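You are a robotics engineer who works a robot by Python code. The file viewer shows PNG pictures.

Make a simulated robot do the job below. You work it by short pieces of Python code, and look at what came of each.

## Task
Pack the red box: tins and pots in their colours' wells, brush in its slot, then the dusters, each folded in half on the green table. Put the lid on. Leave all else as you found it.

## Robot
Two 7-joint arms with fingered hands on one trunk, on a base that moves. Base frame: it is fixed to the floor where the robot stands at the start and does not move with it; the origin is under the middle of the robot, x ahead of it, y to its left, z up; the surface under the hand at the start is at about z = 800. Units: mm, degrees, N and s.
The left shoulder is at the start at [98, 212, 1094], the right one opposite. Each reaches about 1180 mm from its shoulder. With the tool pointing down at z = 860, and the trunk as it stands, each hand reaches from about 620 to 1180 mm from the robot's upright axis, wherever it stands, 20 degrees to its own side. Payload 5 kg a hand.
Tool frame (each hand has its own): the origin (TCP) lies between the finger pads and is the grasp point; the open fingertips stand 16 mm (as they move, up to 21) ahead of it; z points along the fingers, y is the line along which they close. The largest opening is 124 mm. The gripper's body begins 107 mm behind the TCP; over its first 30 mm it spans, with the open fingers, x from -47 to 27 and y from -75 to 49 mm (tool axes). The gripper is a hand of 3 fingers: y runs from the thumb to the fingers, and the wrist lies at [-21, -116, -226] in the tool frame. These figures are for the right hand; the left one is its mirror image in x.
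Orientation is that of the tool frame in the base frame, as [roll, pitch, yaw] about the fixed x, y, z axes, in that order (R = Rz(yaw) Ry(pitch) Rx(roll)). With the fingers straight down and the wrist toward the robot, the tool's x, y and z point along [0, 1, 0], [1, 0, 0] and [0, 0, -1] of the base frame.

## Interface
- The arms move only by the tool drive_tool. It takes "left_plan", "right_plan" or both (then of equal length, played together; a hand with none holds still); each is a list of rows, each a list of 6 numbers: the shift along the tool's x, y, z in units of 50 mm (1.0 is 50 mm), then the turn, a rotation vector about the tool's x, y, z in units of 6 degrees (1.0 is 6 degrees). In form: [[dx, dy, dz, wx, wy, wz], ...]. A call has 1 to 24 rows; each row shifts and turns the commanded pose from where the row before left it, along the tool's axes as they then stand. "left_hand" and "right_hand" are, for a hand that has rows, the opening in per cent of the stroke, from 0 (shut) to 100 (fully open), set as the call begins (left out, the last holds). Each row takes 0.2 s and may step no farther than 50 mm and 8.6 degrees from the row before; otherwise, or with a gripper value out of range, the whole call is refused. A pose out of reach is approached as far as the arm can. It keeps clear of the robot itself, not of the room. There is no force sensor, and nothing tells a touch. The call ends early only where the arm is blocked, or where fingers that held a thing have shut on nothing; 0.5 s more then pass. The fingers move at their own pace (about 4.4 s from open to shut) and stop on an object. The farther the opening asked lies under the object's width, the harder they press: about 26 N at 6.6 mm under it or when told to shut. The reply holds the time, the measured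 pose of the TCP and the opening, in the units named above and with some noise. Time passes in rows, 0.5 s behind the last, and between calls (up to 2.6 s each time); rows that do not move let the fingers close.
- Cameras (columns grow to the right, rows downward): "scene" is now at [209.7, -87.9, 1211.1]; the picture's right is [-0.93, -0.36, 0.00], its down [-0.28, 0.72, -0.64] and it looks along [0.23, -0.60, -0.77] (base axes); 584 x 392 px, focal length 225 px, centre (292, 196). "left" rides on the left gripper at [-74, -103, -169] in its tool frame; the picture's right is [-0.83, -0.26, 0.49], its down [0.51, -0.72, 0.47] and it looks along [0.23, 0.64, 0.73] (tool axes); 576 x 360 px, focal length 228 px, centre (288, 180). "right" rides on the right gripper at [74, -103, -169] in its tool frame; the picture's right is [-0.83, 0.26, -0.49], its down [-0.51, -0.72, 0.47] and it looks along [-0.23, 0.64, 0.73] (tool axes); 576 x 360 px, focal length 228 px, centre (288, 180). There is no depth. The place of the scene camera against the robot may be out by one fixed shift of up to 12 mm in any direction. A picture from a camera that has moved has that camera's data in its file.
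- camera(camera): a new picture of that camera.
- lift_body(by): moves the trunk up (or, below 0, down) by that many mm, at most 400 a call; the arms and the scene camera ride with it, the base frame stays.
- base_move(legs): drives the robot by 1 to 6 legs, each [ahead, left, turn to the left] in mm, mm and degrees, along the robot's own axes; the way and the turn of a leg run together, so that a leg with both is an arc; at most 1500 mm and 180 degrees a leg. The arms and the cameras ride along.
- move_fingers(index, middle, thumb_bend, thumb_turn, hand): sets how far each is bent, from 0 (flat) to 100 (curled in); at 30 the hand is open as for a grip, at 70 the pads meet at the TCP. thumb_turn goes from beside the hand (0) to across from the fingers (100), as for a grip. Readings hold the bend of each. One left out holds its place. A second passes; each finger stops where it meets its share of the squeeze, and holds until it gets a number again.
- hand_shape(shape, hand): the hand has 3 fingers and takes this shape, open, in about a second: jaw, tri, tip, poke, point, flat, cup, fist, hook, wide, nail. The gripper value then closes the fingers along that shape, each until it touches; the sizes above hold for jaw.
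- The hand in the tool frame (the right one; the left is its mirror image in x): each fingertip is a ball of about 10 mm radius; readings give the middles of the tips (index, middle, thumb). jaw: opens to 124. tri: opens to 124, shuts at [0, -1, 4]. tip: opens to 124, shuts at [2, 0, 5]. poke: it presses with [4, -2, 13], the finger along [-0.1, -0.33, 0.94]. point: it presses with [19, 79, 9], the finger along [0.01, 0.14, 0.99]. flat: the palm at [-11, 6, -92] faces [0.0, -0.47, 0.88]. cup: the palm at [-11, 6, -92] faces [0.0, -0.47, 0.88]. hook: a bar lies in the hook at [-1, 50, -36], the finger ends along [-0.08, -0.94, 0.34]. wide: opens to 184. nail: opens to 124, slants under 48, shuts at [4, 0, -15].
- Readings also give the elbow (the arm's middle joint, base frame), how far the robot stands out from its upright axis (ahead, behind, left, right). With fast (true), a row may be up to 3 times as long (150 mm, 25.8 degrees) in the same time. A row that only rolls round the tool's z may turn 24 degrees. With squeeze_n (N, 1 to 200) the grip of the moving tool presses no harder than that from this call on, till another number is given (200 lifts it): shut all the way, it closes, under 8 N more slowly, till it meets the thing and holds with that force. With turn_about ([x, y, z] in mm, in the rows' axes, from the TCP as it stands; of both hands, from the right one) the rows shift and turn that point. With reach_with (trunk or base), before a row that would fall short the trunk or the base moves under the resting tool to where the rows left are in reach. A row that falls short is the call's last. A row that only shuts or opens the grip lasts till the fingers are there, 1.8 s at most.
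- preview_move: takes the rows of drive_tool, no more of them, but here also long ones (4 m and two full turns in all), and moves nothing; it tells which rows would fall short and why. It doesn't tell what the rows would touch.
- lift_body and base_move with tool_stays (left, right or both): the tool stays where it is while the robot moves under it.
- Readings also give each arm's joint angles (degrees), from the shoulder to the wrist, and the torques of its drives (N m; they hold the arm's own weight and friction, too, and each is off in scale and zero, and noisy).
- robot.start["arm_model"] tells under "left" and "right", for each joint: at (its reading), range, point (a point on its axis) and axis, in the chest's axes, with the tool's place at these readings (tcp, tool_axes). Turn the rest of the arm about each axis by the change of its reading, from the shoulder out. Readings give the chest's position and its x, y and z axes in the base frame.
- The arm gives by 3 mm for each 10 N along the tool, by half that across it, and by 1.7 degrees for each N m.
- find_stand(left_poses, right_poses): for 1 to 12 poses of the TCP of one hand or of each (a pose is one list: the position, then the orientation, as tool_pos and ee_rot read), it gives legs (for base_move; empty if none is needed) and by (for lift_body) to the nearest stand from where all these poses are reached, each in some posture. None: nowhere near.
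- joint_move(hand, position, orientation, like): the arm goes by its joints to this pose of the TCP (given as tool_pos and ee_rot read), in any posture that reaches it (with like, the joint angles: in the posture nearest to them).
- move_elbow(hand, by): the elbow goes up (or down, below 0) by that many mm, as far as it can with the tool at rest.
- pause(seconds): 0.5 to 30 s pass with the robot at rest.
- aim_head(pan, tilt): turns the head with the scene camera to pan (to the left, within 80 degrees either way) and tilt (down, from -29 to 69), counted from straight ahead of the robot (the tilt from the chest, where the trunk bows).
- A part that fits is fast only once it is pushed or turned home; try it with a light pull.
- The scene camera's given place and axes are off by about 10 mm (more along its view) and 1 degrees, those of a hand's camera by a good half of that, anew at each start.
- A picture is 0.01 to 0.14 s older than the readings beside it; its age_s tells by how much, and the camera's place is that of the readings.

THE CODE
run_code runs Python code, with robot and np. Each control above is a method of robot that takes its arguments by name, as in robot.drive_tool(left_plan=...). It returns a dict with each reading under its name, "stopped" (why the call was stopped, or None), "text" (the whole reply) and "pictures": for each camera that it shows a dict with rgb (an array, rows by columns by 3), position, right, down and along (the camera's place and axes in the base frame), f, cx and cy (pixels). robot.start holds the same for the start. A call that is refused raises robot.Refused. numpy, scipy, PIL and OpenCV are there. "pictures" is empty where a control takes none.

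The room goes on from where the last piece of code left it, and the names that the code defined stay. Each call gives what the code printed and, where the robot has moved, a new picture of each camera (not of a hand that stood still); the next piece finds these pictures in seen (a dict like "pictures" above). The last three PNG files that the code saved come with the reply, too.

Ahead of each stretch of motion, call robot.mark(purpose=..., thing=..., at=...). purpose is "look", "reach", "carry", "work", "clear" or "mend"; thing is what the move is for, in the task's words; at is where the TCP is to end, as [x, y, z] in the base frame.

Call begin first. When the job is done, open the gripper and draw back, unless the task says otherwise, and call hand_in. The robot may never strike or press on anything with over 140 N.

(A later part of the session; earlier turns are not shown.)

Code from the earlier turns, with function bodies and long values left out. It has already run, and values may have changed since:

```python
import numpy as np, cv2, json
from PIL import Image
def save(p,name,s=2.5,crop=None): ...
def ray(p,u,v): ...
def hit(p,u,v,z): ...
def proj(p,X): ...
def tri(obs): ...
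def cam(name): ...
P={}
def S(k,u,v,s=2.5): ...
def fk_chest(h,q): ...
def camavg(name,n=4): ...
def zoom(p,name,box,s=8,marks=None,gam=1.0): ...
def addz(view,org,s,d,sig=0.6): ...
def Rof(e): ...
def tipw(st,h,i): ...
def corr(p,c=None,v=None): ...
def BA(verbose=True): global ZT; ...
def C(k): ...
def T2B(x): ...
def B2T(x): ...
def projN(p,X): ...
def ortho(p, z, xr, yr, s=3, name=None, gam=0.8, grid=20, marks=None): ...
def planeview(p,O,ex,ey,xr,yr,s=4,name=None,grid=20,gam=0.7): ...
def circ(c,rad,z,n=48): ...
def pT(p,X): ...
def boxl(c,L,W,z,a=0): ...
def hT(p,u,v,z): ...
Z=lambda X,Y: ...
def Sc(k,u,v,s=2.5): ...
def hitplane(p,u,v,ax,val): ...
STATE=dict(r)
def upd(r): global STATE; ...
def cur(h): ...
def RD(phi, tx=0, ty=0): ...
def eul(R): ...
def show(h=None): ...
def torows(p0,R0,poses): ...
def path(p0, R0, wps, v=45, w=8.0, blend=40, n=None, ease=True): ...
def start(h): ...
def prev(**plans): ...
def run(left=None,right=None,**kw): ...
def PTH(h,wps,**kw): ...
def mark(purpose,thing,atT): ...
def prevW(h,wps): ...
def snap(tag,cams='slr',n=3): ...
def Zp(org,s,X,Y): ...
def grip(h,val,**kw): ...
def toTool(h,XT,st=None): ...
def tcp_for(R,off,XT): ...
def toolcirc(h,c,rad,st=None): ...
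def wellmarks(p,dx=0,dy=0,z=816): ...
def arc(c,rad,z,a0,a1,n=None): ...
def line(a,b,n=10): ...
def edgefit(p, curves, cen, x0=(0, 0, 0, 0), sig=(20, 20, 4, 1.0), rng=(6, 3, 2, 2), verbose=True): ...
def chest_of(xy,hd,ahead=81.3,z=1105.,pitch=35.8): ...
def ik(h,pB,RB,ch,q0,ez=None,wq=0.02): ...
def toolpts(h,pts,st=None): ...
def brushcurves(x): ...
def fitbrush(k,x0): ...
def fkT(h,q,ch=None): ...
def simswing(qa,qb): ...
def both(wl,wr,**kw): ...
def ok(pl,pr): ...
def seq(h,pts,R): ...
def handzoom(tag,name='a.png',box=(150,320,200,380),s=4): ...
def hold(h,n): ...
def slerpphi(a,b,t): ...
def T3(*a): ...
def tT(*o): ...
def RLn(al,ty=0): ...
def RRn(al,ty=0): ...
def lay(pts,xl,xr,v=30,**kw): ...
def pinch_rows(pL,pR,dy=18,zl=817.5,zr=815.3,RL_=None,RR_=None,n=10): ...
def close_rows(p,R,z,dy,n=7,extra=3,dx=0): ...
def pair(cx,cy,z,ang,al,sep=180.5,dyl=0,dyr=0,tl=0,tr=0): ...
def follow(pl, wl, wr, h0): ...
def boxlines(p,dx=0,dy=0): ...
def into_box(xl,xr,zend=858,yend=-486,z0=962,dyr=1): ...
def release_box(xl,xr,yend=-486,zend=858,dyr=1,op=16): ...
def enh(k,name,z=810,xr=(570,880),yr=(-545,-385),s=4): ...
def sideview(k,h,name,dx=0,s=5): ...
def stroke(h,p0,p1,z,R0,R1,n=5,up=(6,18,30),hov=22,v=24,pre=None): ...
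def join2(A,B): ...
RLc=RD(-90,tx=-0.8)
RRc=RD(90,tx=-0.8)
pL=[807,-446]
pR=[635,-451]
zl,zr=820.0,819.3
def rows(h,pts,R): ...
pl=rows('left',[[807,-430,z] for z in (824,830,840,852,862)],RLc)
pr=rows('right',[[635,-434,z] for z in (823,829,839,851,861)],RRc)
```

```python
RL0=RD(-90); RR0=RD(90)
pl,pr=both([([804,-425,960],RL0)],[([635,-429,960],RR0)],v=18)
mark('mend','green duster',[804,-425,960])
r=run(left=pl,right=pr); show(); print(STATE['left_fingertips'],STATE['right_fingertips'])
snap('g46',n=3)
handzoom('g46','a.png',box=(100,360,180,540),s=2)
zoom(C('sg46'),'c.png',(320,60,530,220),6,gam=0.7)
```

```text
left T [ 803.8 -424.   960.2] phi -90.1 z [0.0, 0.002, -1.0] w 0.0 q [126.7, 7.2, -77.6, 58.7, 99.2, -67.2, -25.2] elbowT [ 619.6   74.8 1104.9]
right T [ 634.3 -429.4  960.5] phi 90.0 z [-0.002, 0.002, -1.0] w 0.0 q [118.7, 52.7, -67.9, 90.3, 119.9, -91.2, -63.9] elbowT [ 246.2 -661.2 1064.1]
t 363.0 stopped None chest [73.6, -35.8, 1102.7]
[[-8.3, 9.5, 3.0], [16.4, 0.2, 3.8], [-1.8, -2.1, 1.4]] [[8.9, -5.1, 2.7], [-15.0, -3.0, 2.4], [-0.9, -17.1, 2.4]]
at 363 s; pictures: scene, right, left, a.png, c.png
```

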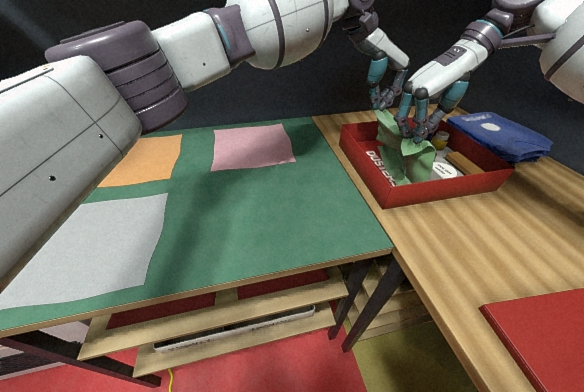

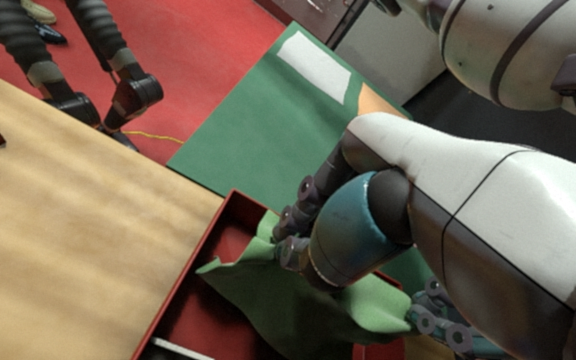

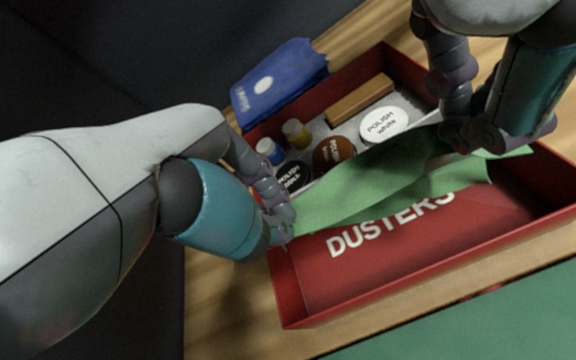

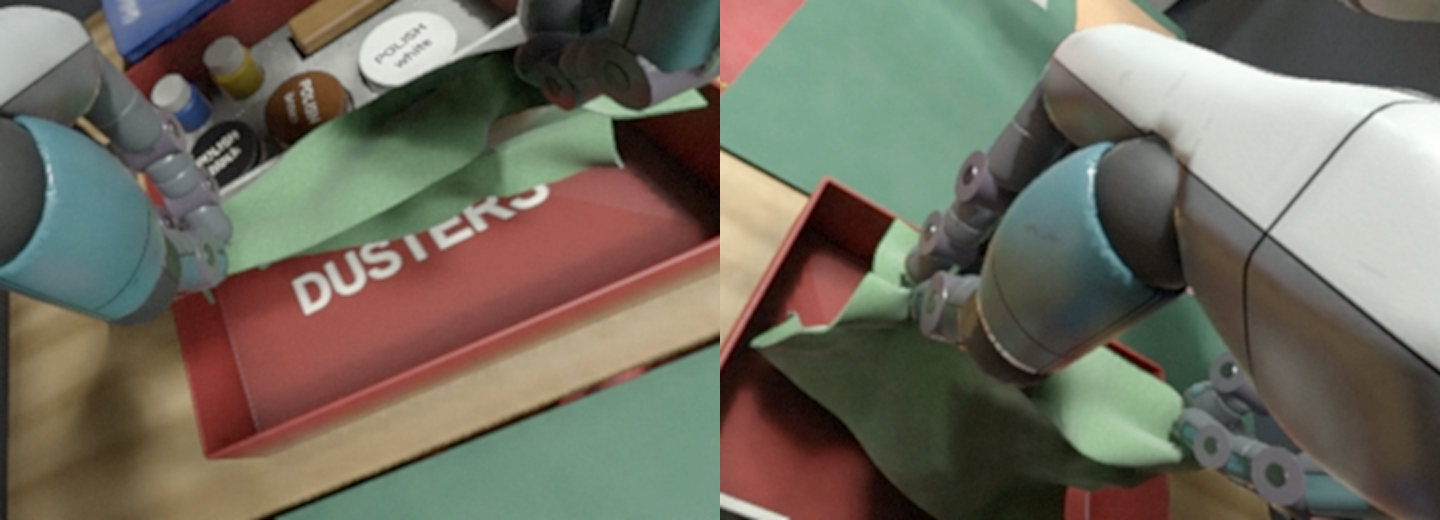

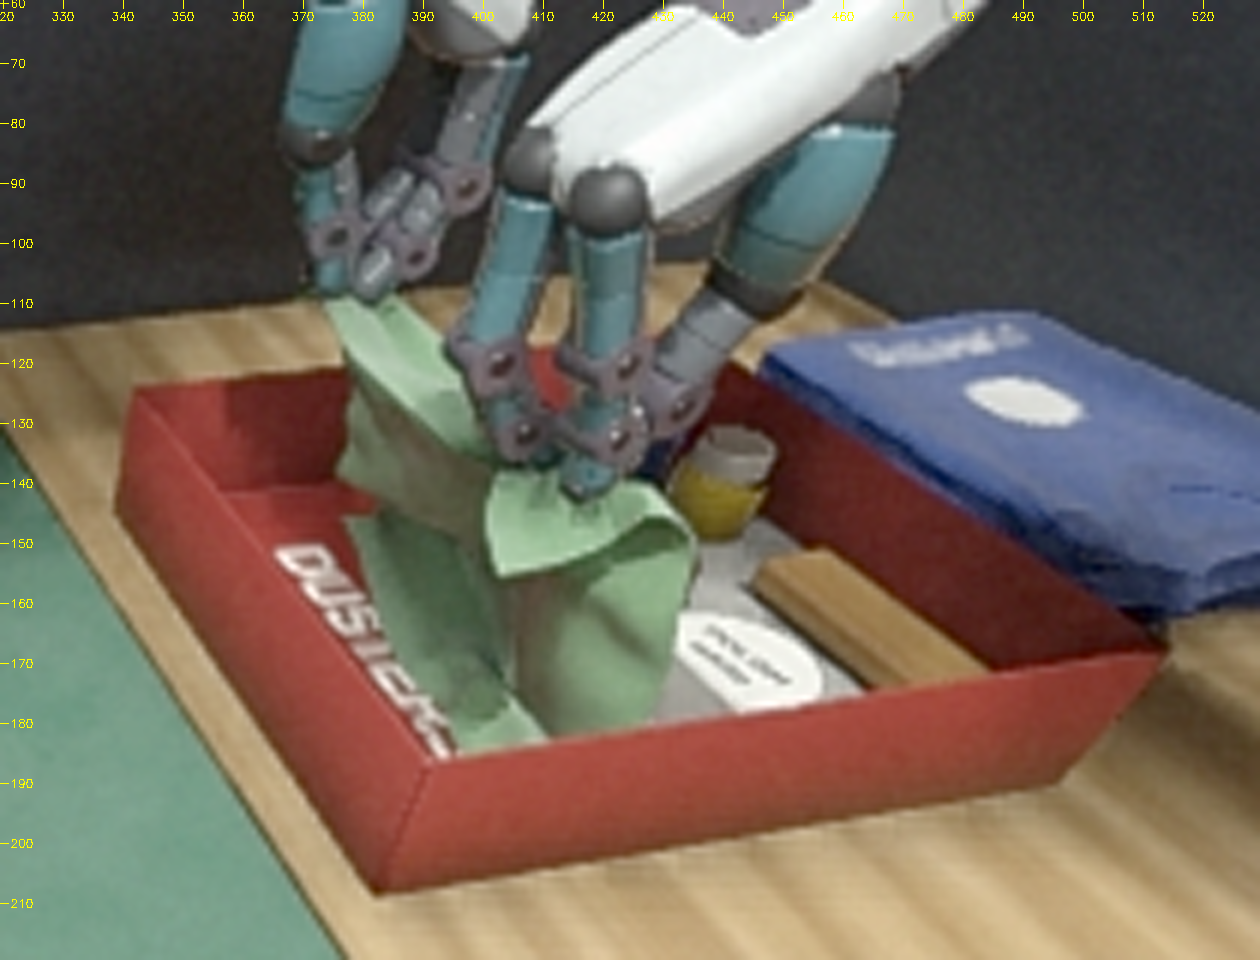

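```python
pts=[(797,-385,995),(765,-280,998),(735,-170,980),(726,-30,903),(725,55,846),(725,80,834)]
wl=[([x,y,z],RL0) for x,y,z in pts]; wr=[([x-169,y+4,z],RR0) for x,y,z in pts]
pl,pr=both(wl,wr,v=30,blend=25); print(len(pl))
if ok(pl,pr):
    mark('mend','green duster',[725,80,834])
    r=run(left=pl,right=pr); show(); print(STATE['left_fingertips'],STATE['right_fingertips'])
    snap('g47',n=4)
    handzoom('g47','a.png',box=(100,360,180,540),s=2)
    ortho(C('sg47'),803,(490,820),(-200,160),2.5,'b.png')
```

```text
21
left T [724.5  81.1 833.9] phi -90.0 z [0.0, -0.002, -1.0] w 0.0 q [110.3, 68.1, -74.8, 108.6, 107.5, -62.6, -40.0] elbowT [ 464.1  539.2 1043.9]
right T [555.5  83.8 834.5] phi 89.8 z [-0.0, -0.002, -1.0] w 0.0 q [116.3, 17.1, -84.1, 112.1, 90.2, -60.1, -12.7] elbowT [ 455.4 -456.  1016. ]
t 367.9 stopped None chest [73.7, -35.9, 1103.0]
[[-8.3, 9.5, 3.0], [15.9, 0.6, 3.5], [-1.8, -2.1, 1.4]] [[8.9, -5.1, 2.7], [-15.0, -3.0, 2.4], [-0.9, -17.1, 2.4]]
at 368 s; pictures: scene, right, left, a.png, b.png
```

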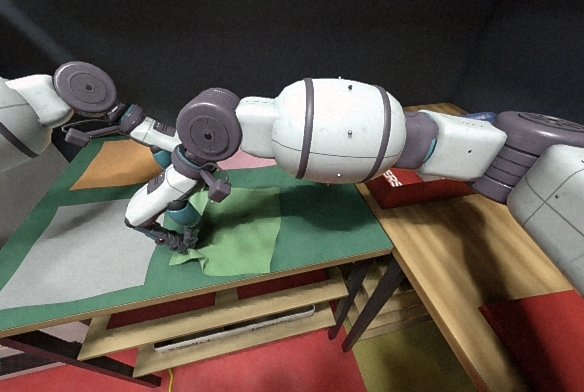

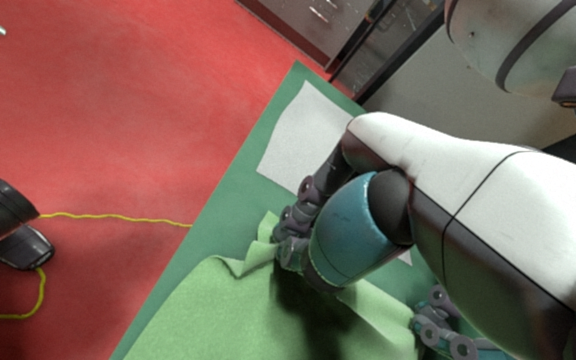

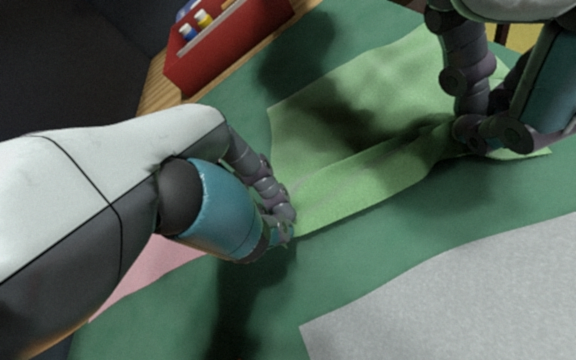

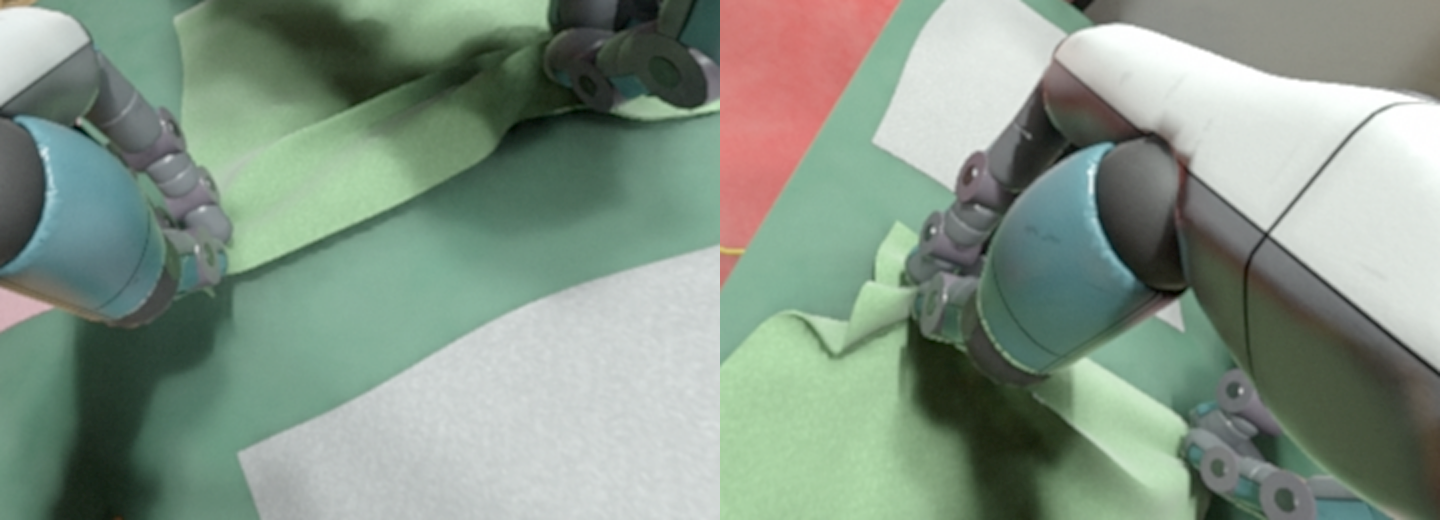

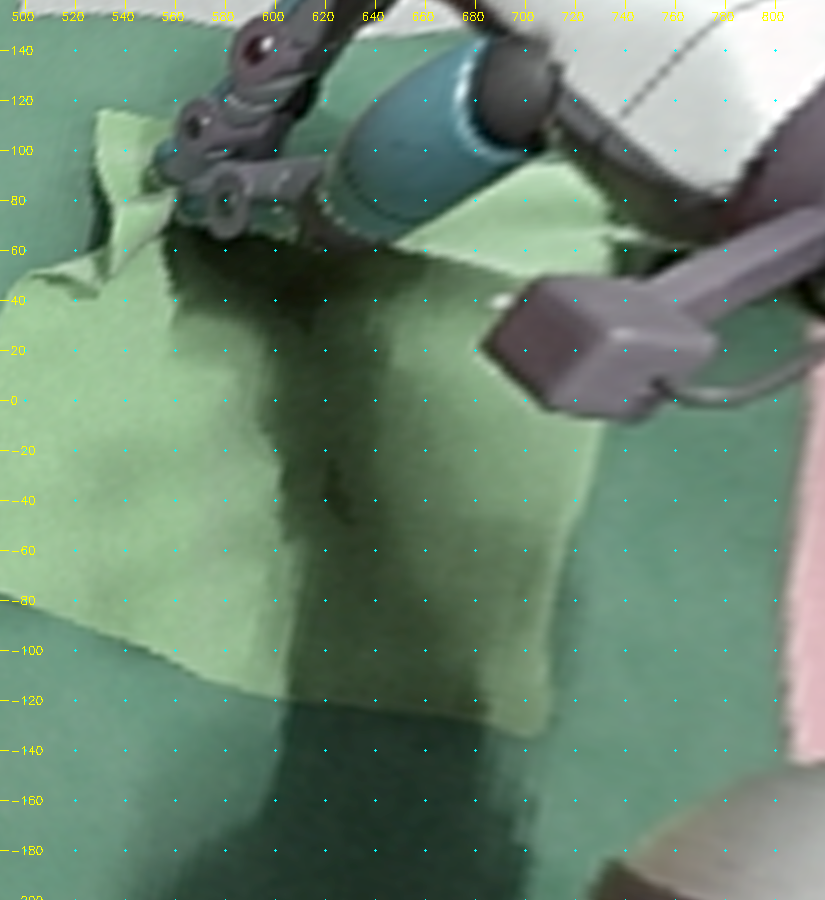

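```python
pts=[(0,-5,0),(0,-8,0),(0,-8,0),(-1,-6,-2),(-2,2,-5),(-3,14,-9),(-4,26,-13)]
pl=[(T2B([725,80+y,834+z]),RLn(a)) for y,z,a in pts]; pr=[(T2B([556,84+y,834+z]),RRn(a)) for y,z,a in pts]
mark('mend','green duster',[725,76,860])
r=run(left=pl,right=pr,left_hand=26,right_hand=26,squeeze_n=20); show(); print(STATE['left_fingertips'],STATE['right_fingertips'])
snap('g48',n=6)
ortho(C('sg48'),803,(450,800),(-160,170),2.8,'a.png')
ortho(C('lg48'),806,(450,800),(-160,170),2.8,'b.png',gam=0.9)
ortho(C('rg48'),806,(450,800),(-160,170),2.8,'c.png',gam=0.7)
```

```text
left T [724.   77.2 860.6] phi -90.0 z [0.002, -0.225, -0.974] w 31.0 q [105.3, 71.7, -69.9, 108.1, 120.1, -55.6, -50.1] elbowT [ 437.8  558.6 1039.1]
right T [554.9  79.8 860.6] phi 90.0 z [0.004, -0.227, -0.974] w 34.2 q [123.9, 11.4, -86.2, 109.2, 92.5, -70.1, -8.4] elbowT [ 481.  -413.8 1076.9]
t 369.8 stopped None chest [73.6, -35.5, 1103.4]
[[-9.0, 26.7, 4.7], [16.1, 25.3, 4.9], [0.0, -27.3, 4.5]] [[8.5, 26.2, 4.0], [-16.6, 26.3, 5.0], [0.0, -27.4, 2.9]]
at 370 s; pictures: scene, right, left, a.png, b.png, c.png
```

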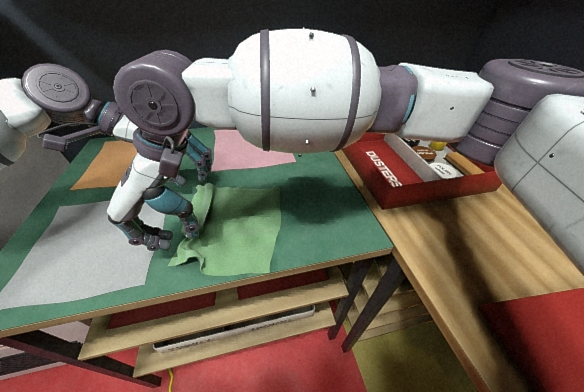

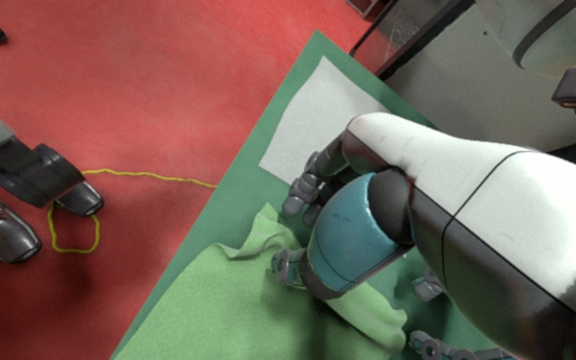

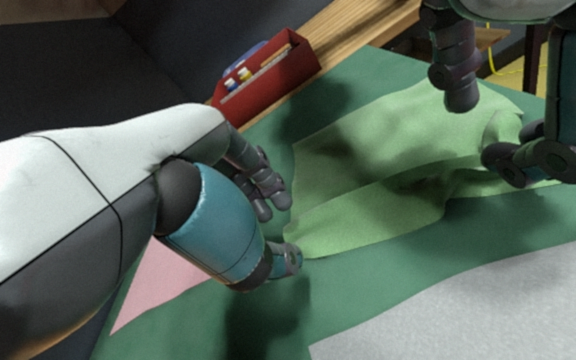

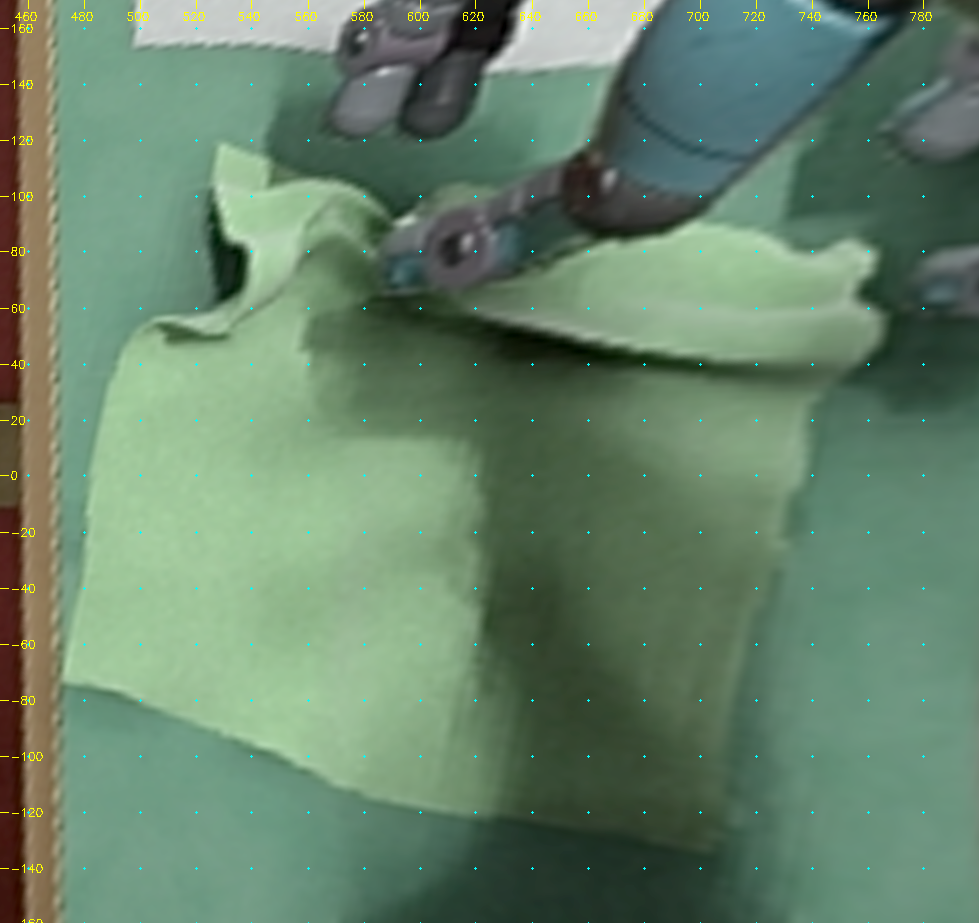

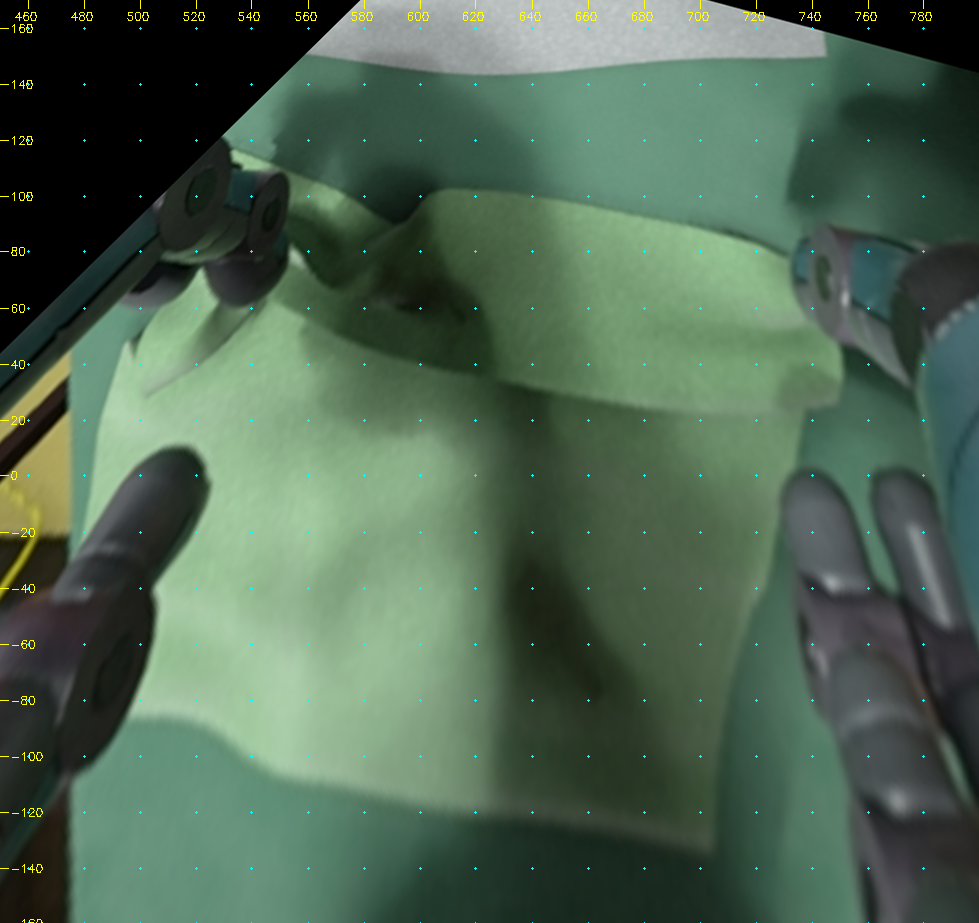

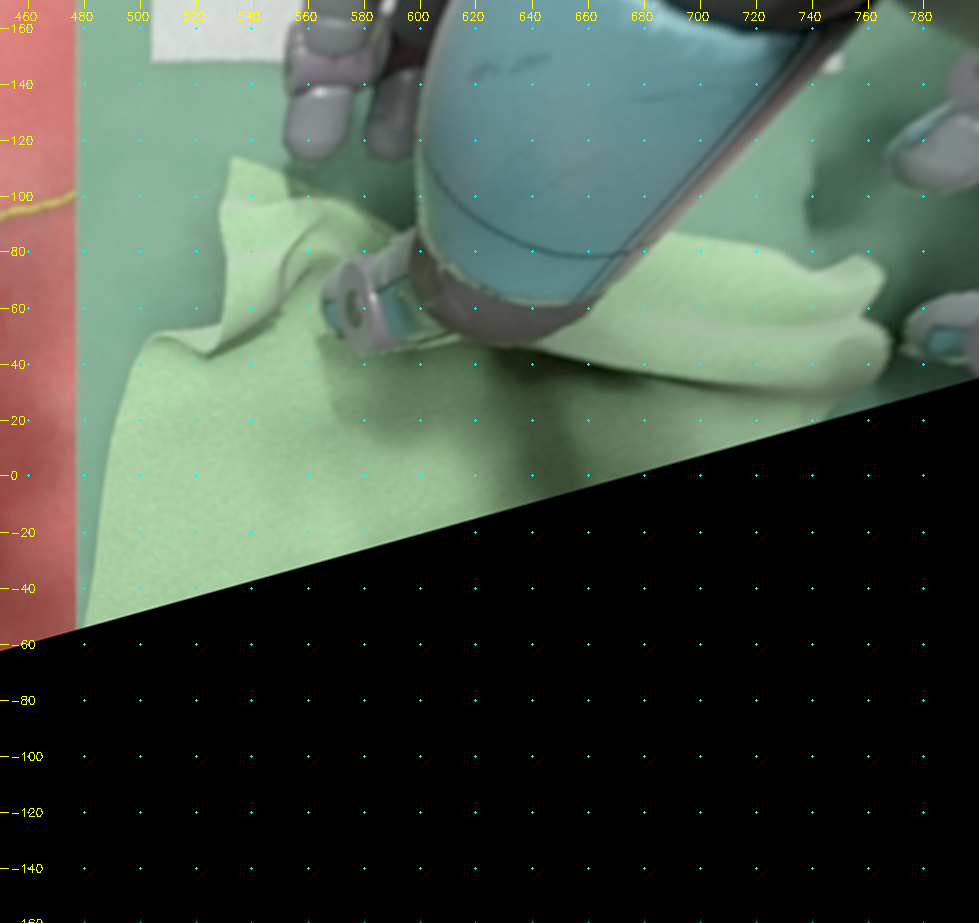

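```python
Ra,Rb=RLn(-13),RRn(-13)
oL=np.array([0,-27.3,4.2]); oR=np.array([8.5,26.2,4.5])
a0=tcp_for(Ra,oL,[728,67,813.2]); a1=tcp_for(Ra,oL,[738,110,813.2])
b0=tcp_for(Rb,oR,[541,95,813.0]); b1=tcp_for(Rb,oR,[534,142,813.0])
A=stroke('left',a0,a1,a0[2],Ra,Ra,n=6,up=(6,20),hov=26); B=stroke('right',b0,b1,b0[2],Rb,Rb,n=6,up=(6,20),hov=26)
pl,pr=join2(A,B)
# go on to hover over the middle line
ql=path(*pl[-1],[(T2B([722,30,880]),RD(-98,tx=-3))],v=26); qr=path(*pr[-1],[(T2B([528,75,880]),RD(82,tx=3))],n=len(ql))
pl+=ql; pr+=qr; print(len(pl))
mark('mend','green duster',[722,30,880])
r=run(left=pl,right=pr); show()
snap('g49',n=6)
ortho(C('sg49'),803,(450,800),(-160,190),2.8,'a.png')
ortho(C('lg49'),806,(450,800),(-160,190),2.8,'b.png',gam=0.9)
ortho(C('rg49'),806,(450,800),(-160,190),2.8,'c.png',gam=0.7)
```

```text
17
left T [721.6  31.2 879.8] phi -98.1 z [-0.006, -0.054, -0.999] w 30.7 q [113.4, 62.7, -73.1, 106.4, 112.9, -66.7, -44.1] elbowT [ 497.3  507.7 1047.1]
right T [527.7  74.9 881.3] phi 82.2 z [-0.007, -0.054, -0.999] w 34.2 q [121.2, 17.9, -82.6, 118.1, 87.6, -63.5, 2.3] elbowT [ 456.5 -462.9 1057.1]
t 373.6 stopped None chest [74.0, -35.6, 1102.3]
at 374 s; pictures: scene, right, left, a.png, b.png, c.png
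```

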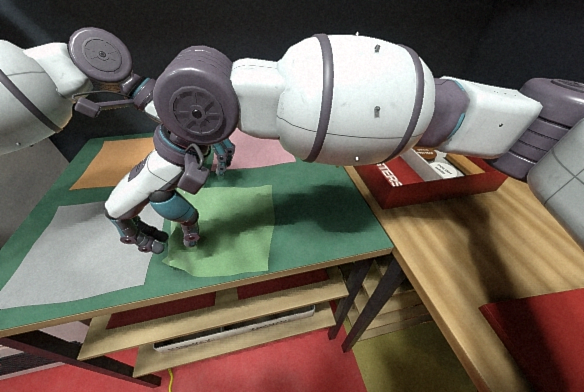

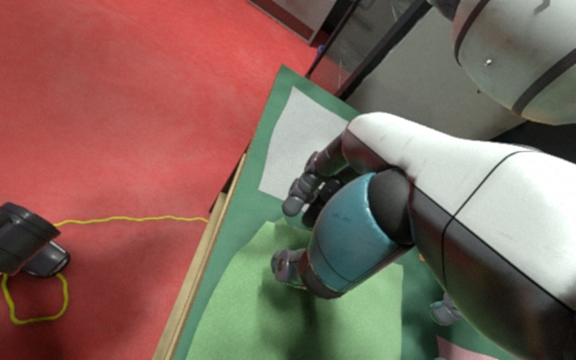

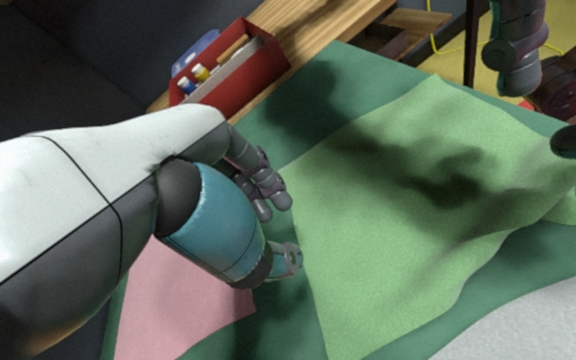

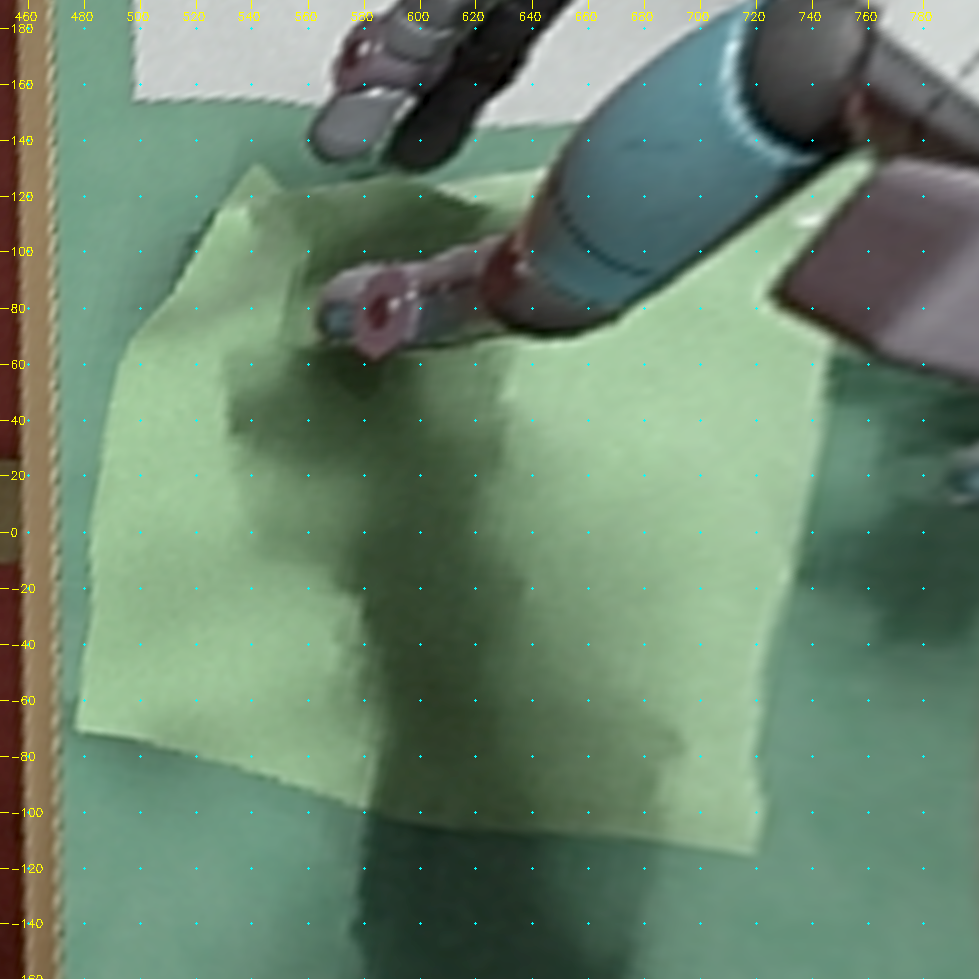

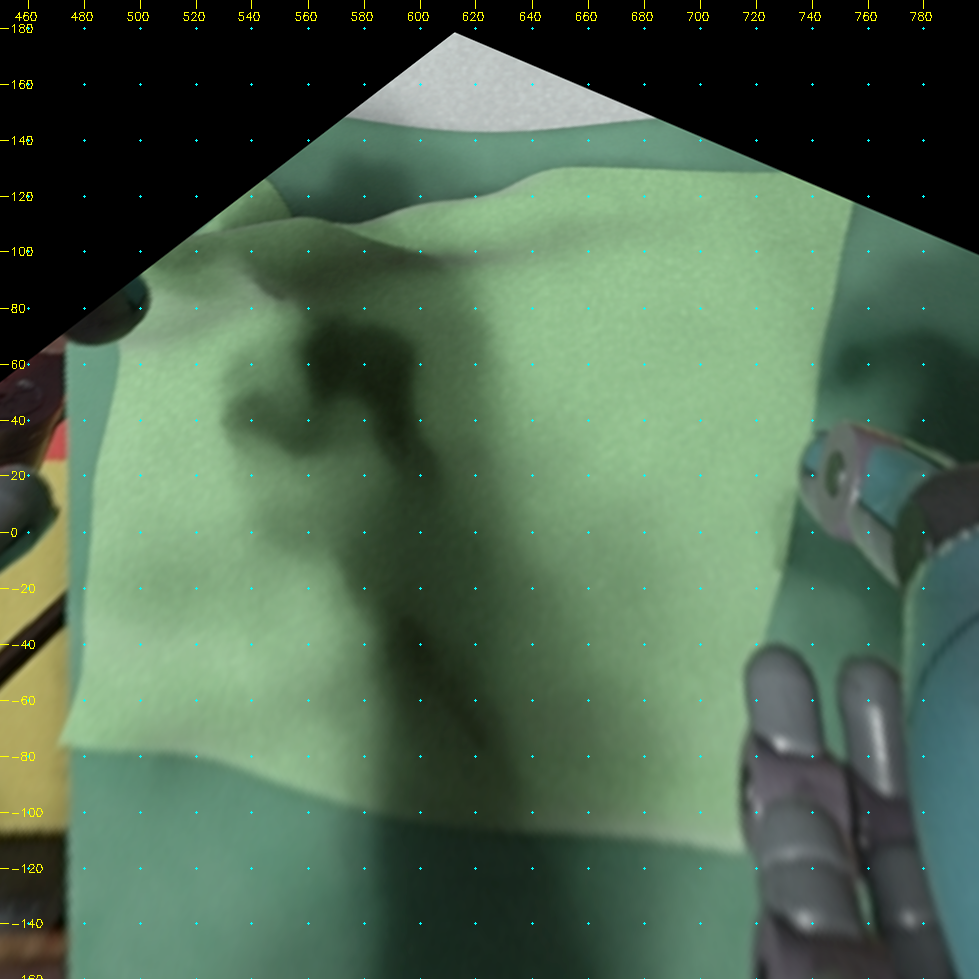

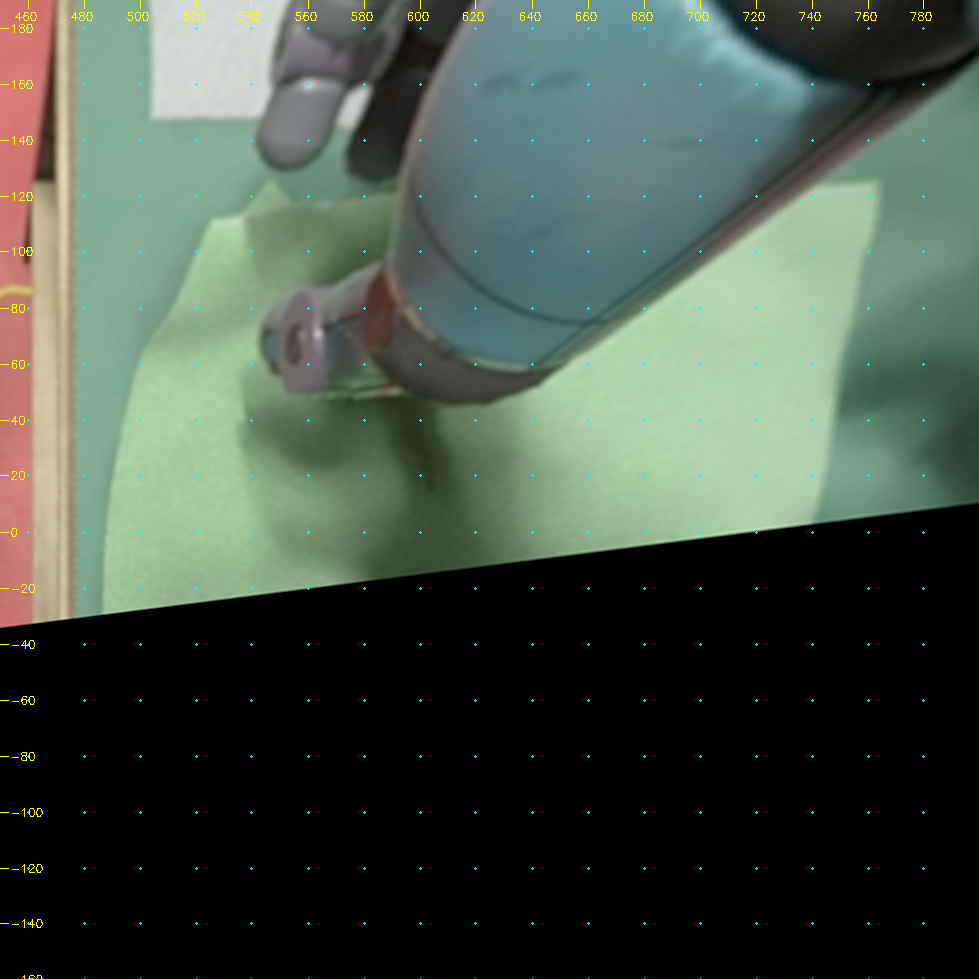

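```python
show()
```

```text
left T [721.6  31.2 879.8] phi -98.1 z [-0.006, -0.054, -0.999] w 30.7 q [113.4, 62.7, -73.1, 106.4, 112.9, -66.7, -44.1] elbowT [ 497.3  507.7 1047.1]
right T [527.7  74.9 881.3] phi 82.2 z [-0.007, -0.054, -0.999] w 34.2 q [121.2, 17.9, -82.6, 118.1, 87.6, -63.5, 2.3] elbowT [ 456.5 -462.9 1057.1]
t 373.6 stopped None chest [74.0, -35.6, 1102.3]
at 374 s; pictures: none, as the robot has not moved
```

```python
snap('z1')
Image.fromarray(cv2.resize(P['sz1']['rgb'],None,fx=2,fy=2,interpolation=cv2.INTER_CUBIC)).save('a.png')
a=[ortho(P[k+'z1'],803,(440,800),(-160,200),s=2) for k in 'slr']
Image.fromarray(np.hstack(a)).save('b.png')
Image.fromarray(np.hstack([cv2.resize(P[k+'z1']['rgb'],None,fx=1.6,fy=1.6,interpolation=cv2.INTER_CUBIC) for k in 'lr'])).save('c.png')
```

```text
at 374 s; pictures: a.png, c.png
```

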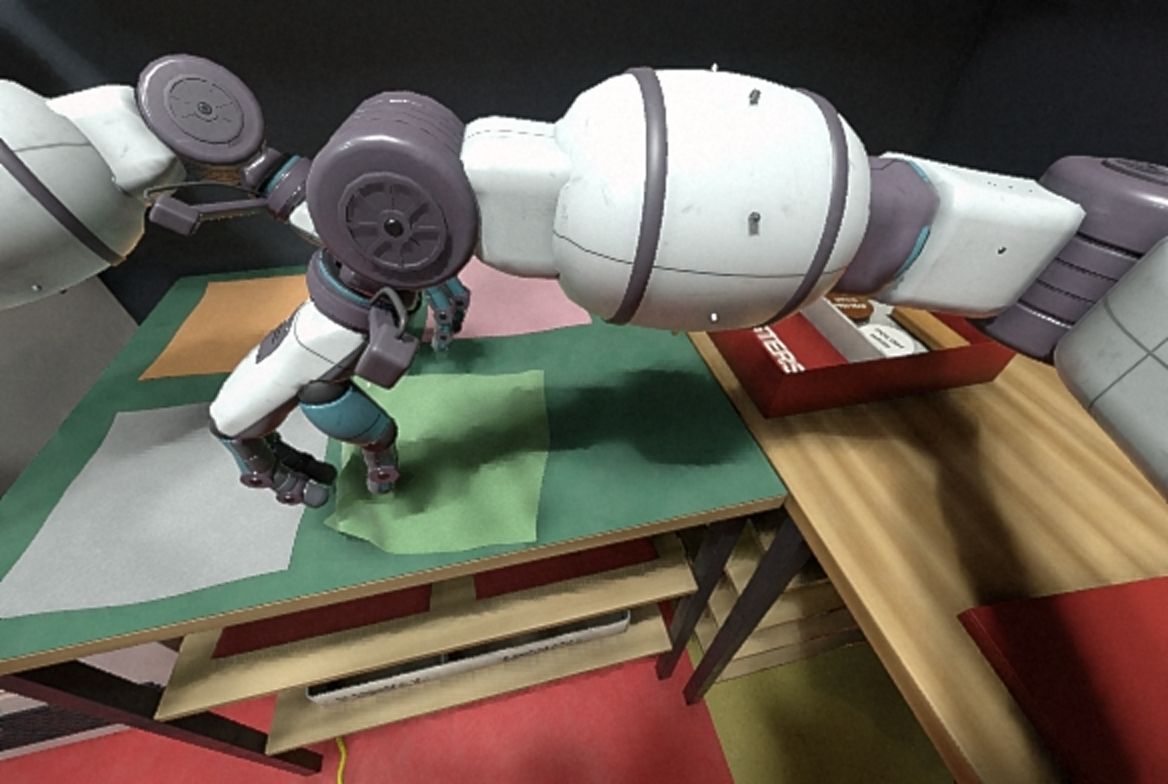

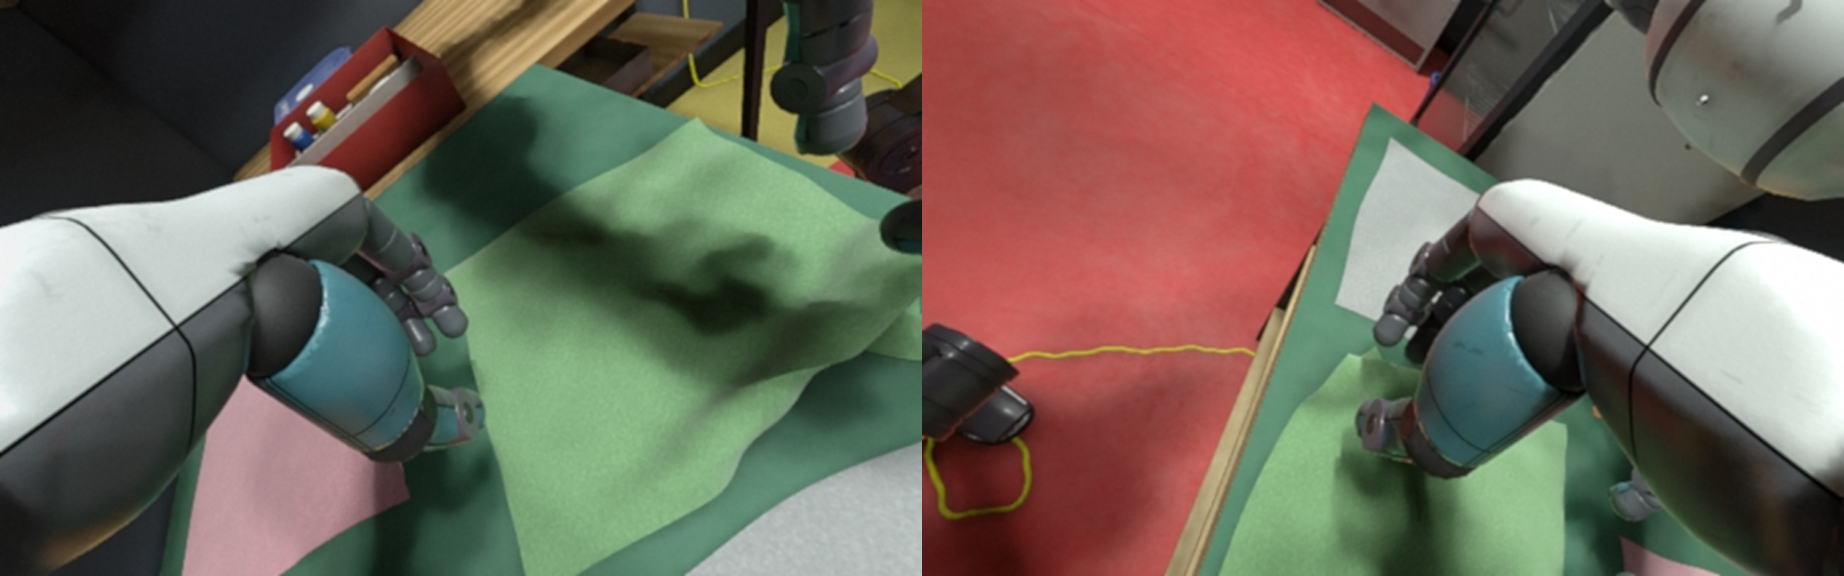

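View /tmp/b.png

```text
The path /tmp/b.png does not exist. Please provide a valid path.
```

```python
import os; print(os.getcwd())
a=[ortho(P[k+'z1'],803,(440,800),(-160,200),s=2.5) for k in 'sl']
Image.fromarray(np.hstack(a)).save('a.png')
ortho(P['rz1'],803,(440,800),(-160,200),s=2.5,name='c.png');
```

```text
/workdir/runs/start0
at 374 s; pictures: a.png, c.png
```

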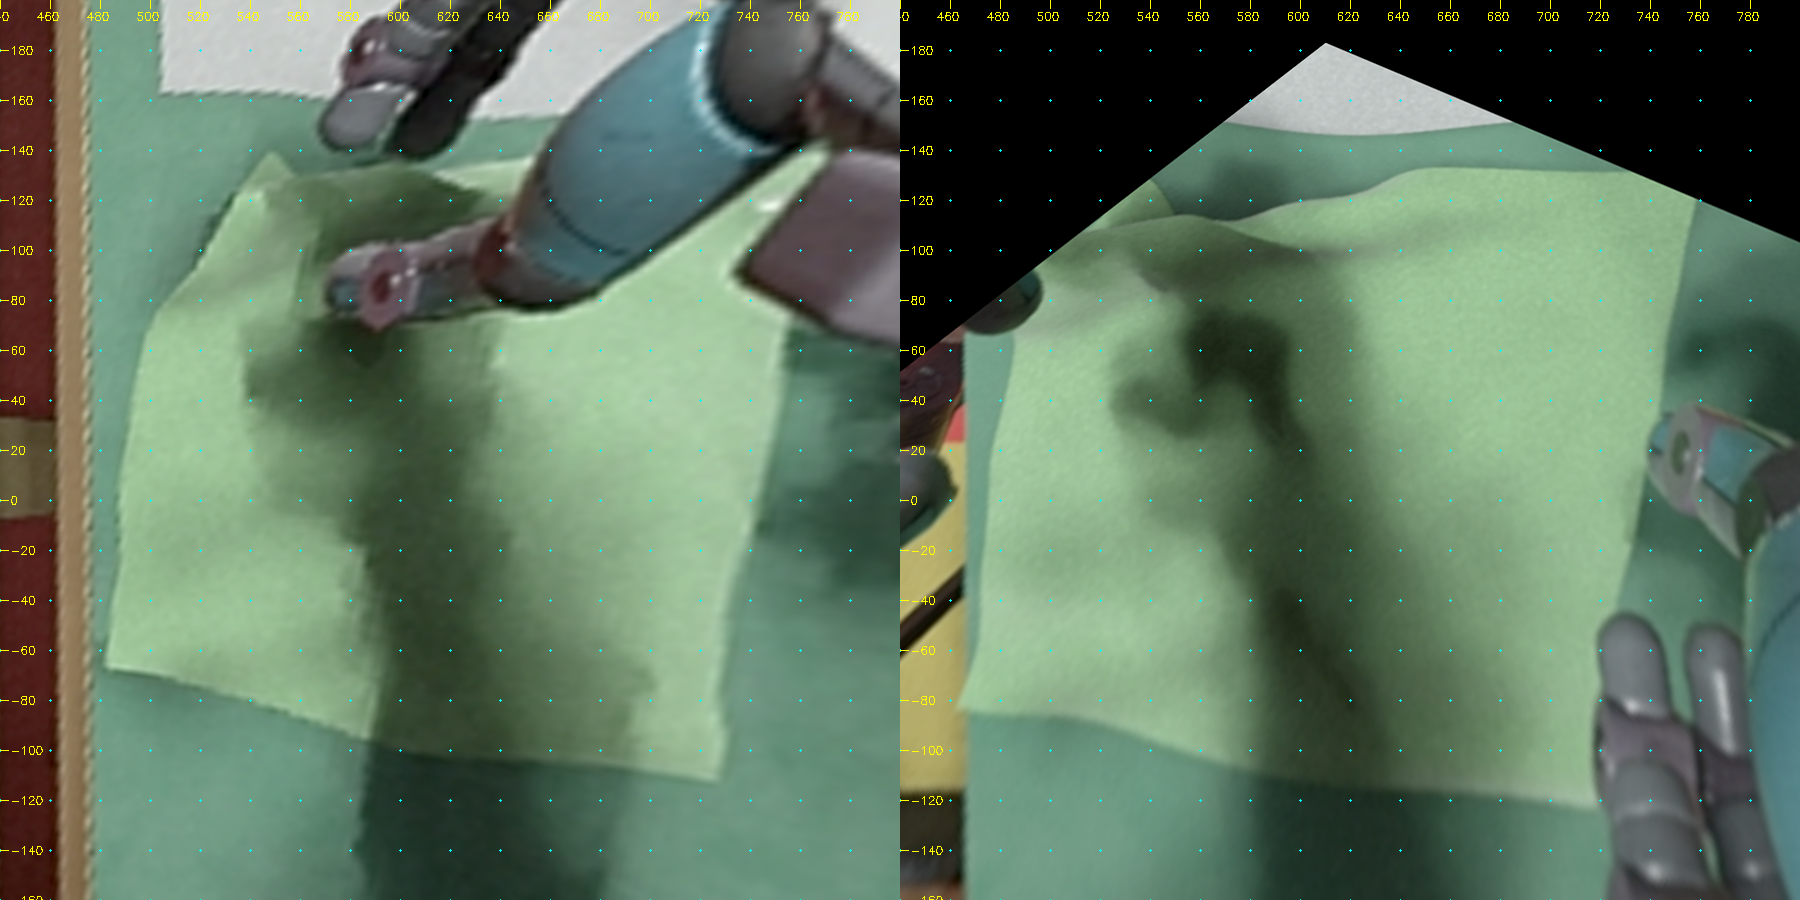

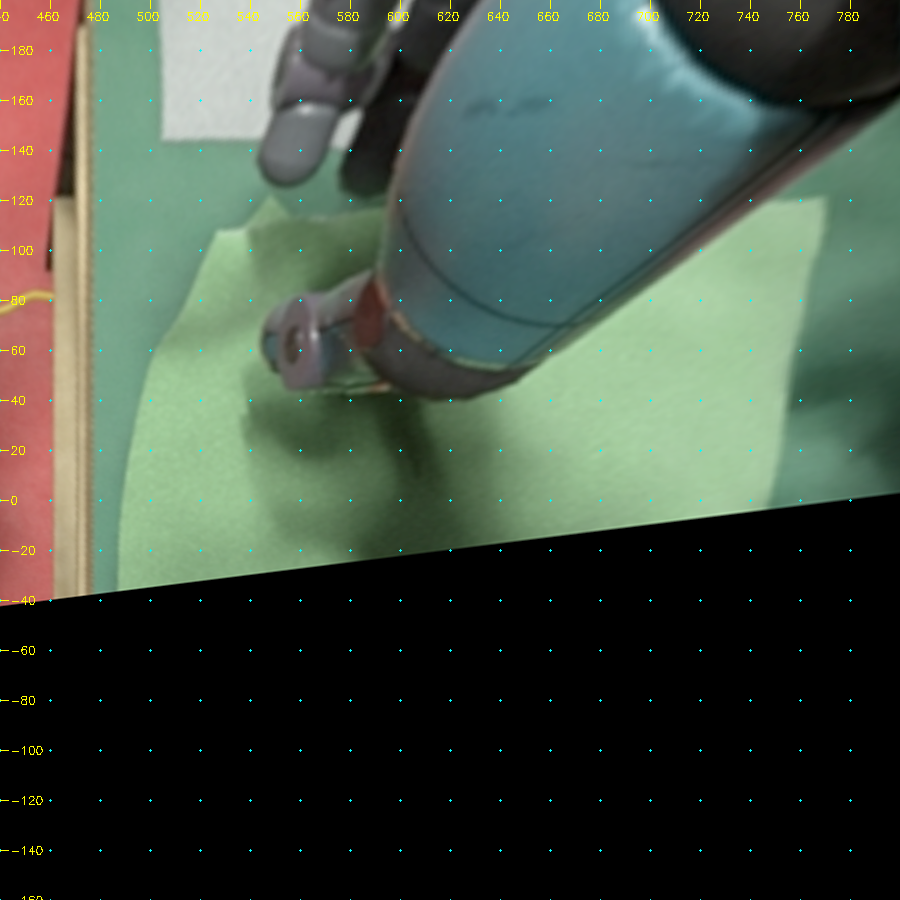

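```python
RLa=RD(-100,tx=-0.7); RRa=RD(80,tx=-0.7)
mark('reach','green duster',[702,14,817.5])
pl,pr=both([([702,14,836],RLa)],[([518,43,836],RRa)],v=18)
print(len(pl),ok(pl,pr))
r=run(left=pl,right=pr,left_hand=42,right_hand=42,squeeze_n=20); show()
snap('z2')
def tips(h,st=None):
    st=st or STATE
    return [k for k in st if 'tip' in k]
print([k for k in STATE.keys()])
```

```text
5 True
left T [701.8  14.1 836. ] phi -99.8 z [-0.002, -0.01, -1.0] w 47.6 q [110.9, 61.2, -74.8, 108.7, 108.4, -65.1, -42.7] elbowT [ 502.8  498.5 1032.1]
right T [517.   42.9 836.9] phi 80.0 z [-0.0, 0.009, -1.0] w 51.6 q [116.6, 24.4, -84.6, 122.7, 82.2, -58.4, 2.5] elbowT [ 423.1 -507.8 1020. ]
t 375.1 stopped None chest [74.1, -35.8, 1102.2]
['stopped', 'text', 't', 'left_tool_pos', 'left_ee_rot', 'left_grip_width', 'left_shape', 'left_bend', 'left_fingertips', 'left_joint angles', 'left_joint torques', 'left_elbow', 'right_tool_pos', 'right_ee_rot', 'right_grip_width', 'right_shape', 'right_bend', 'right_fingertips', 'right_joint angles', 'right_joint torques', 'right_elbow', "left joints allow a turn about the tool's z of", "right joints allow a turn about the tool's z of", 'trunk travel left (down, up)', 'robot x, y, heading', 'stands out', 'chest position', 'chest axes', 'head pan, tilt']
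at 375 s; pictures: scene, right, left
```

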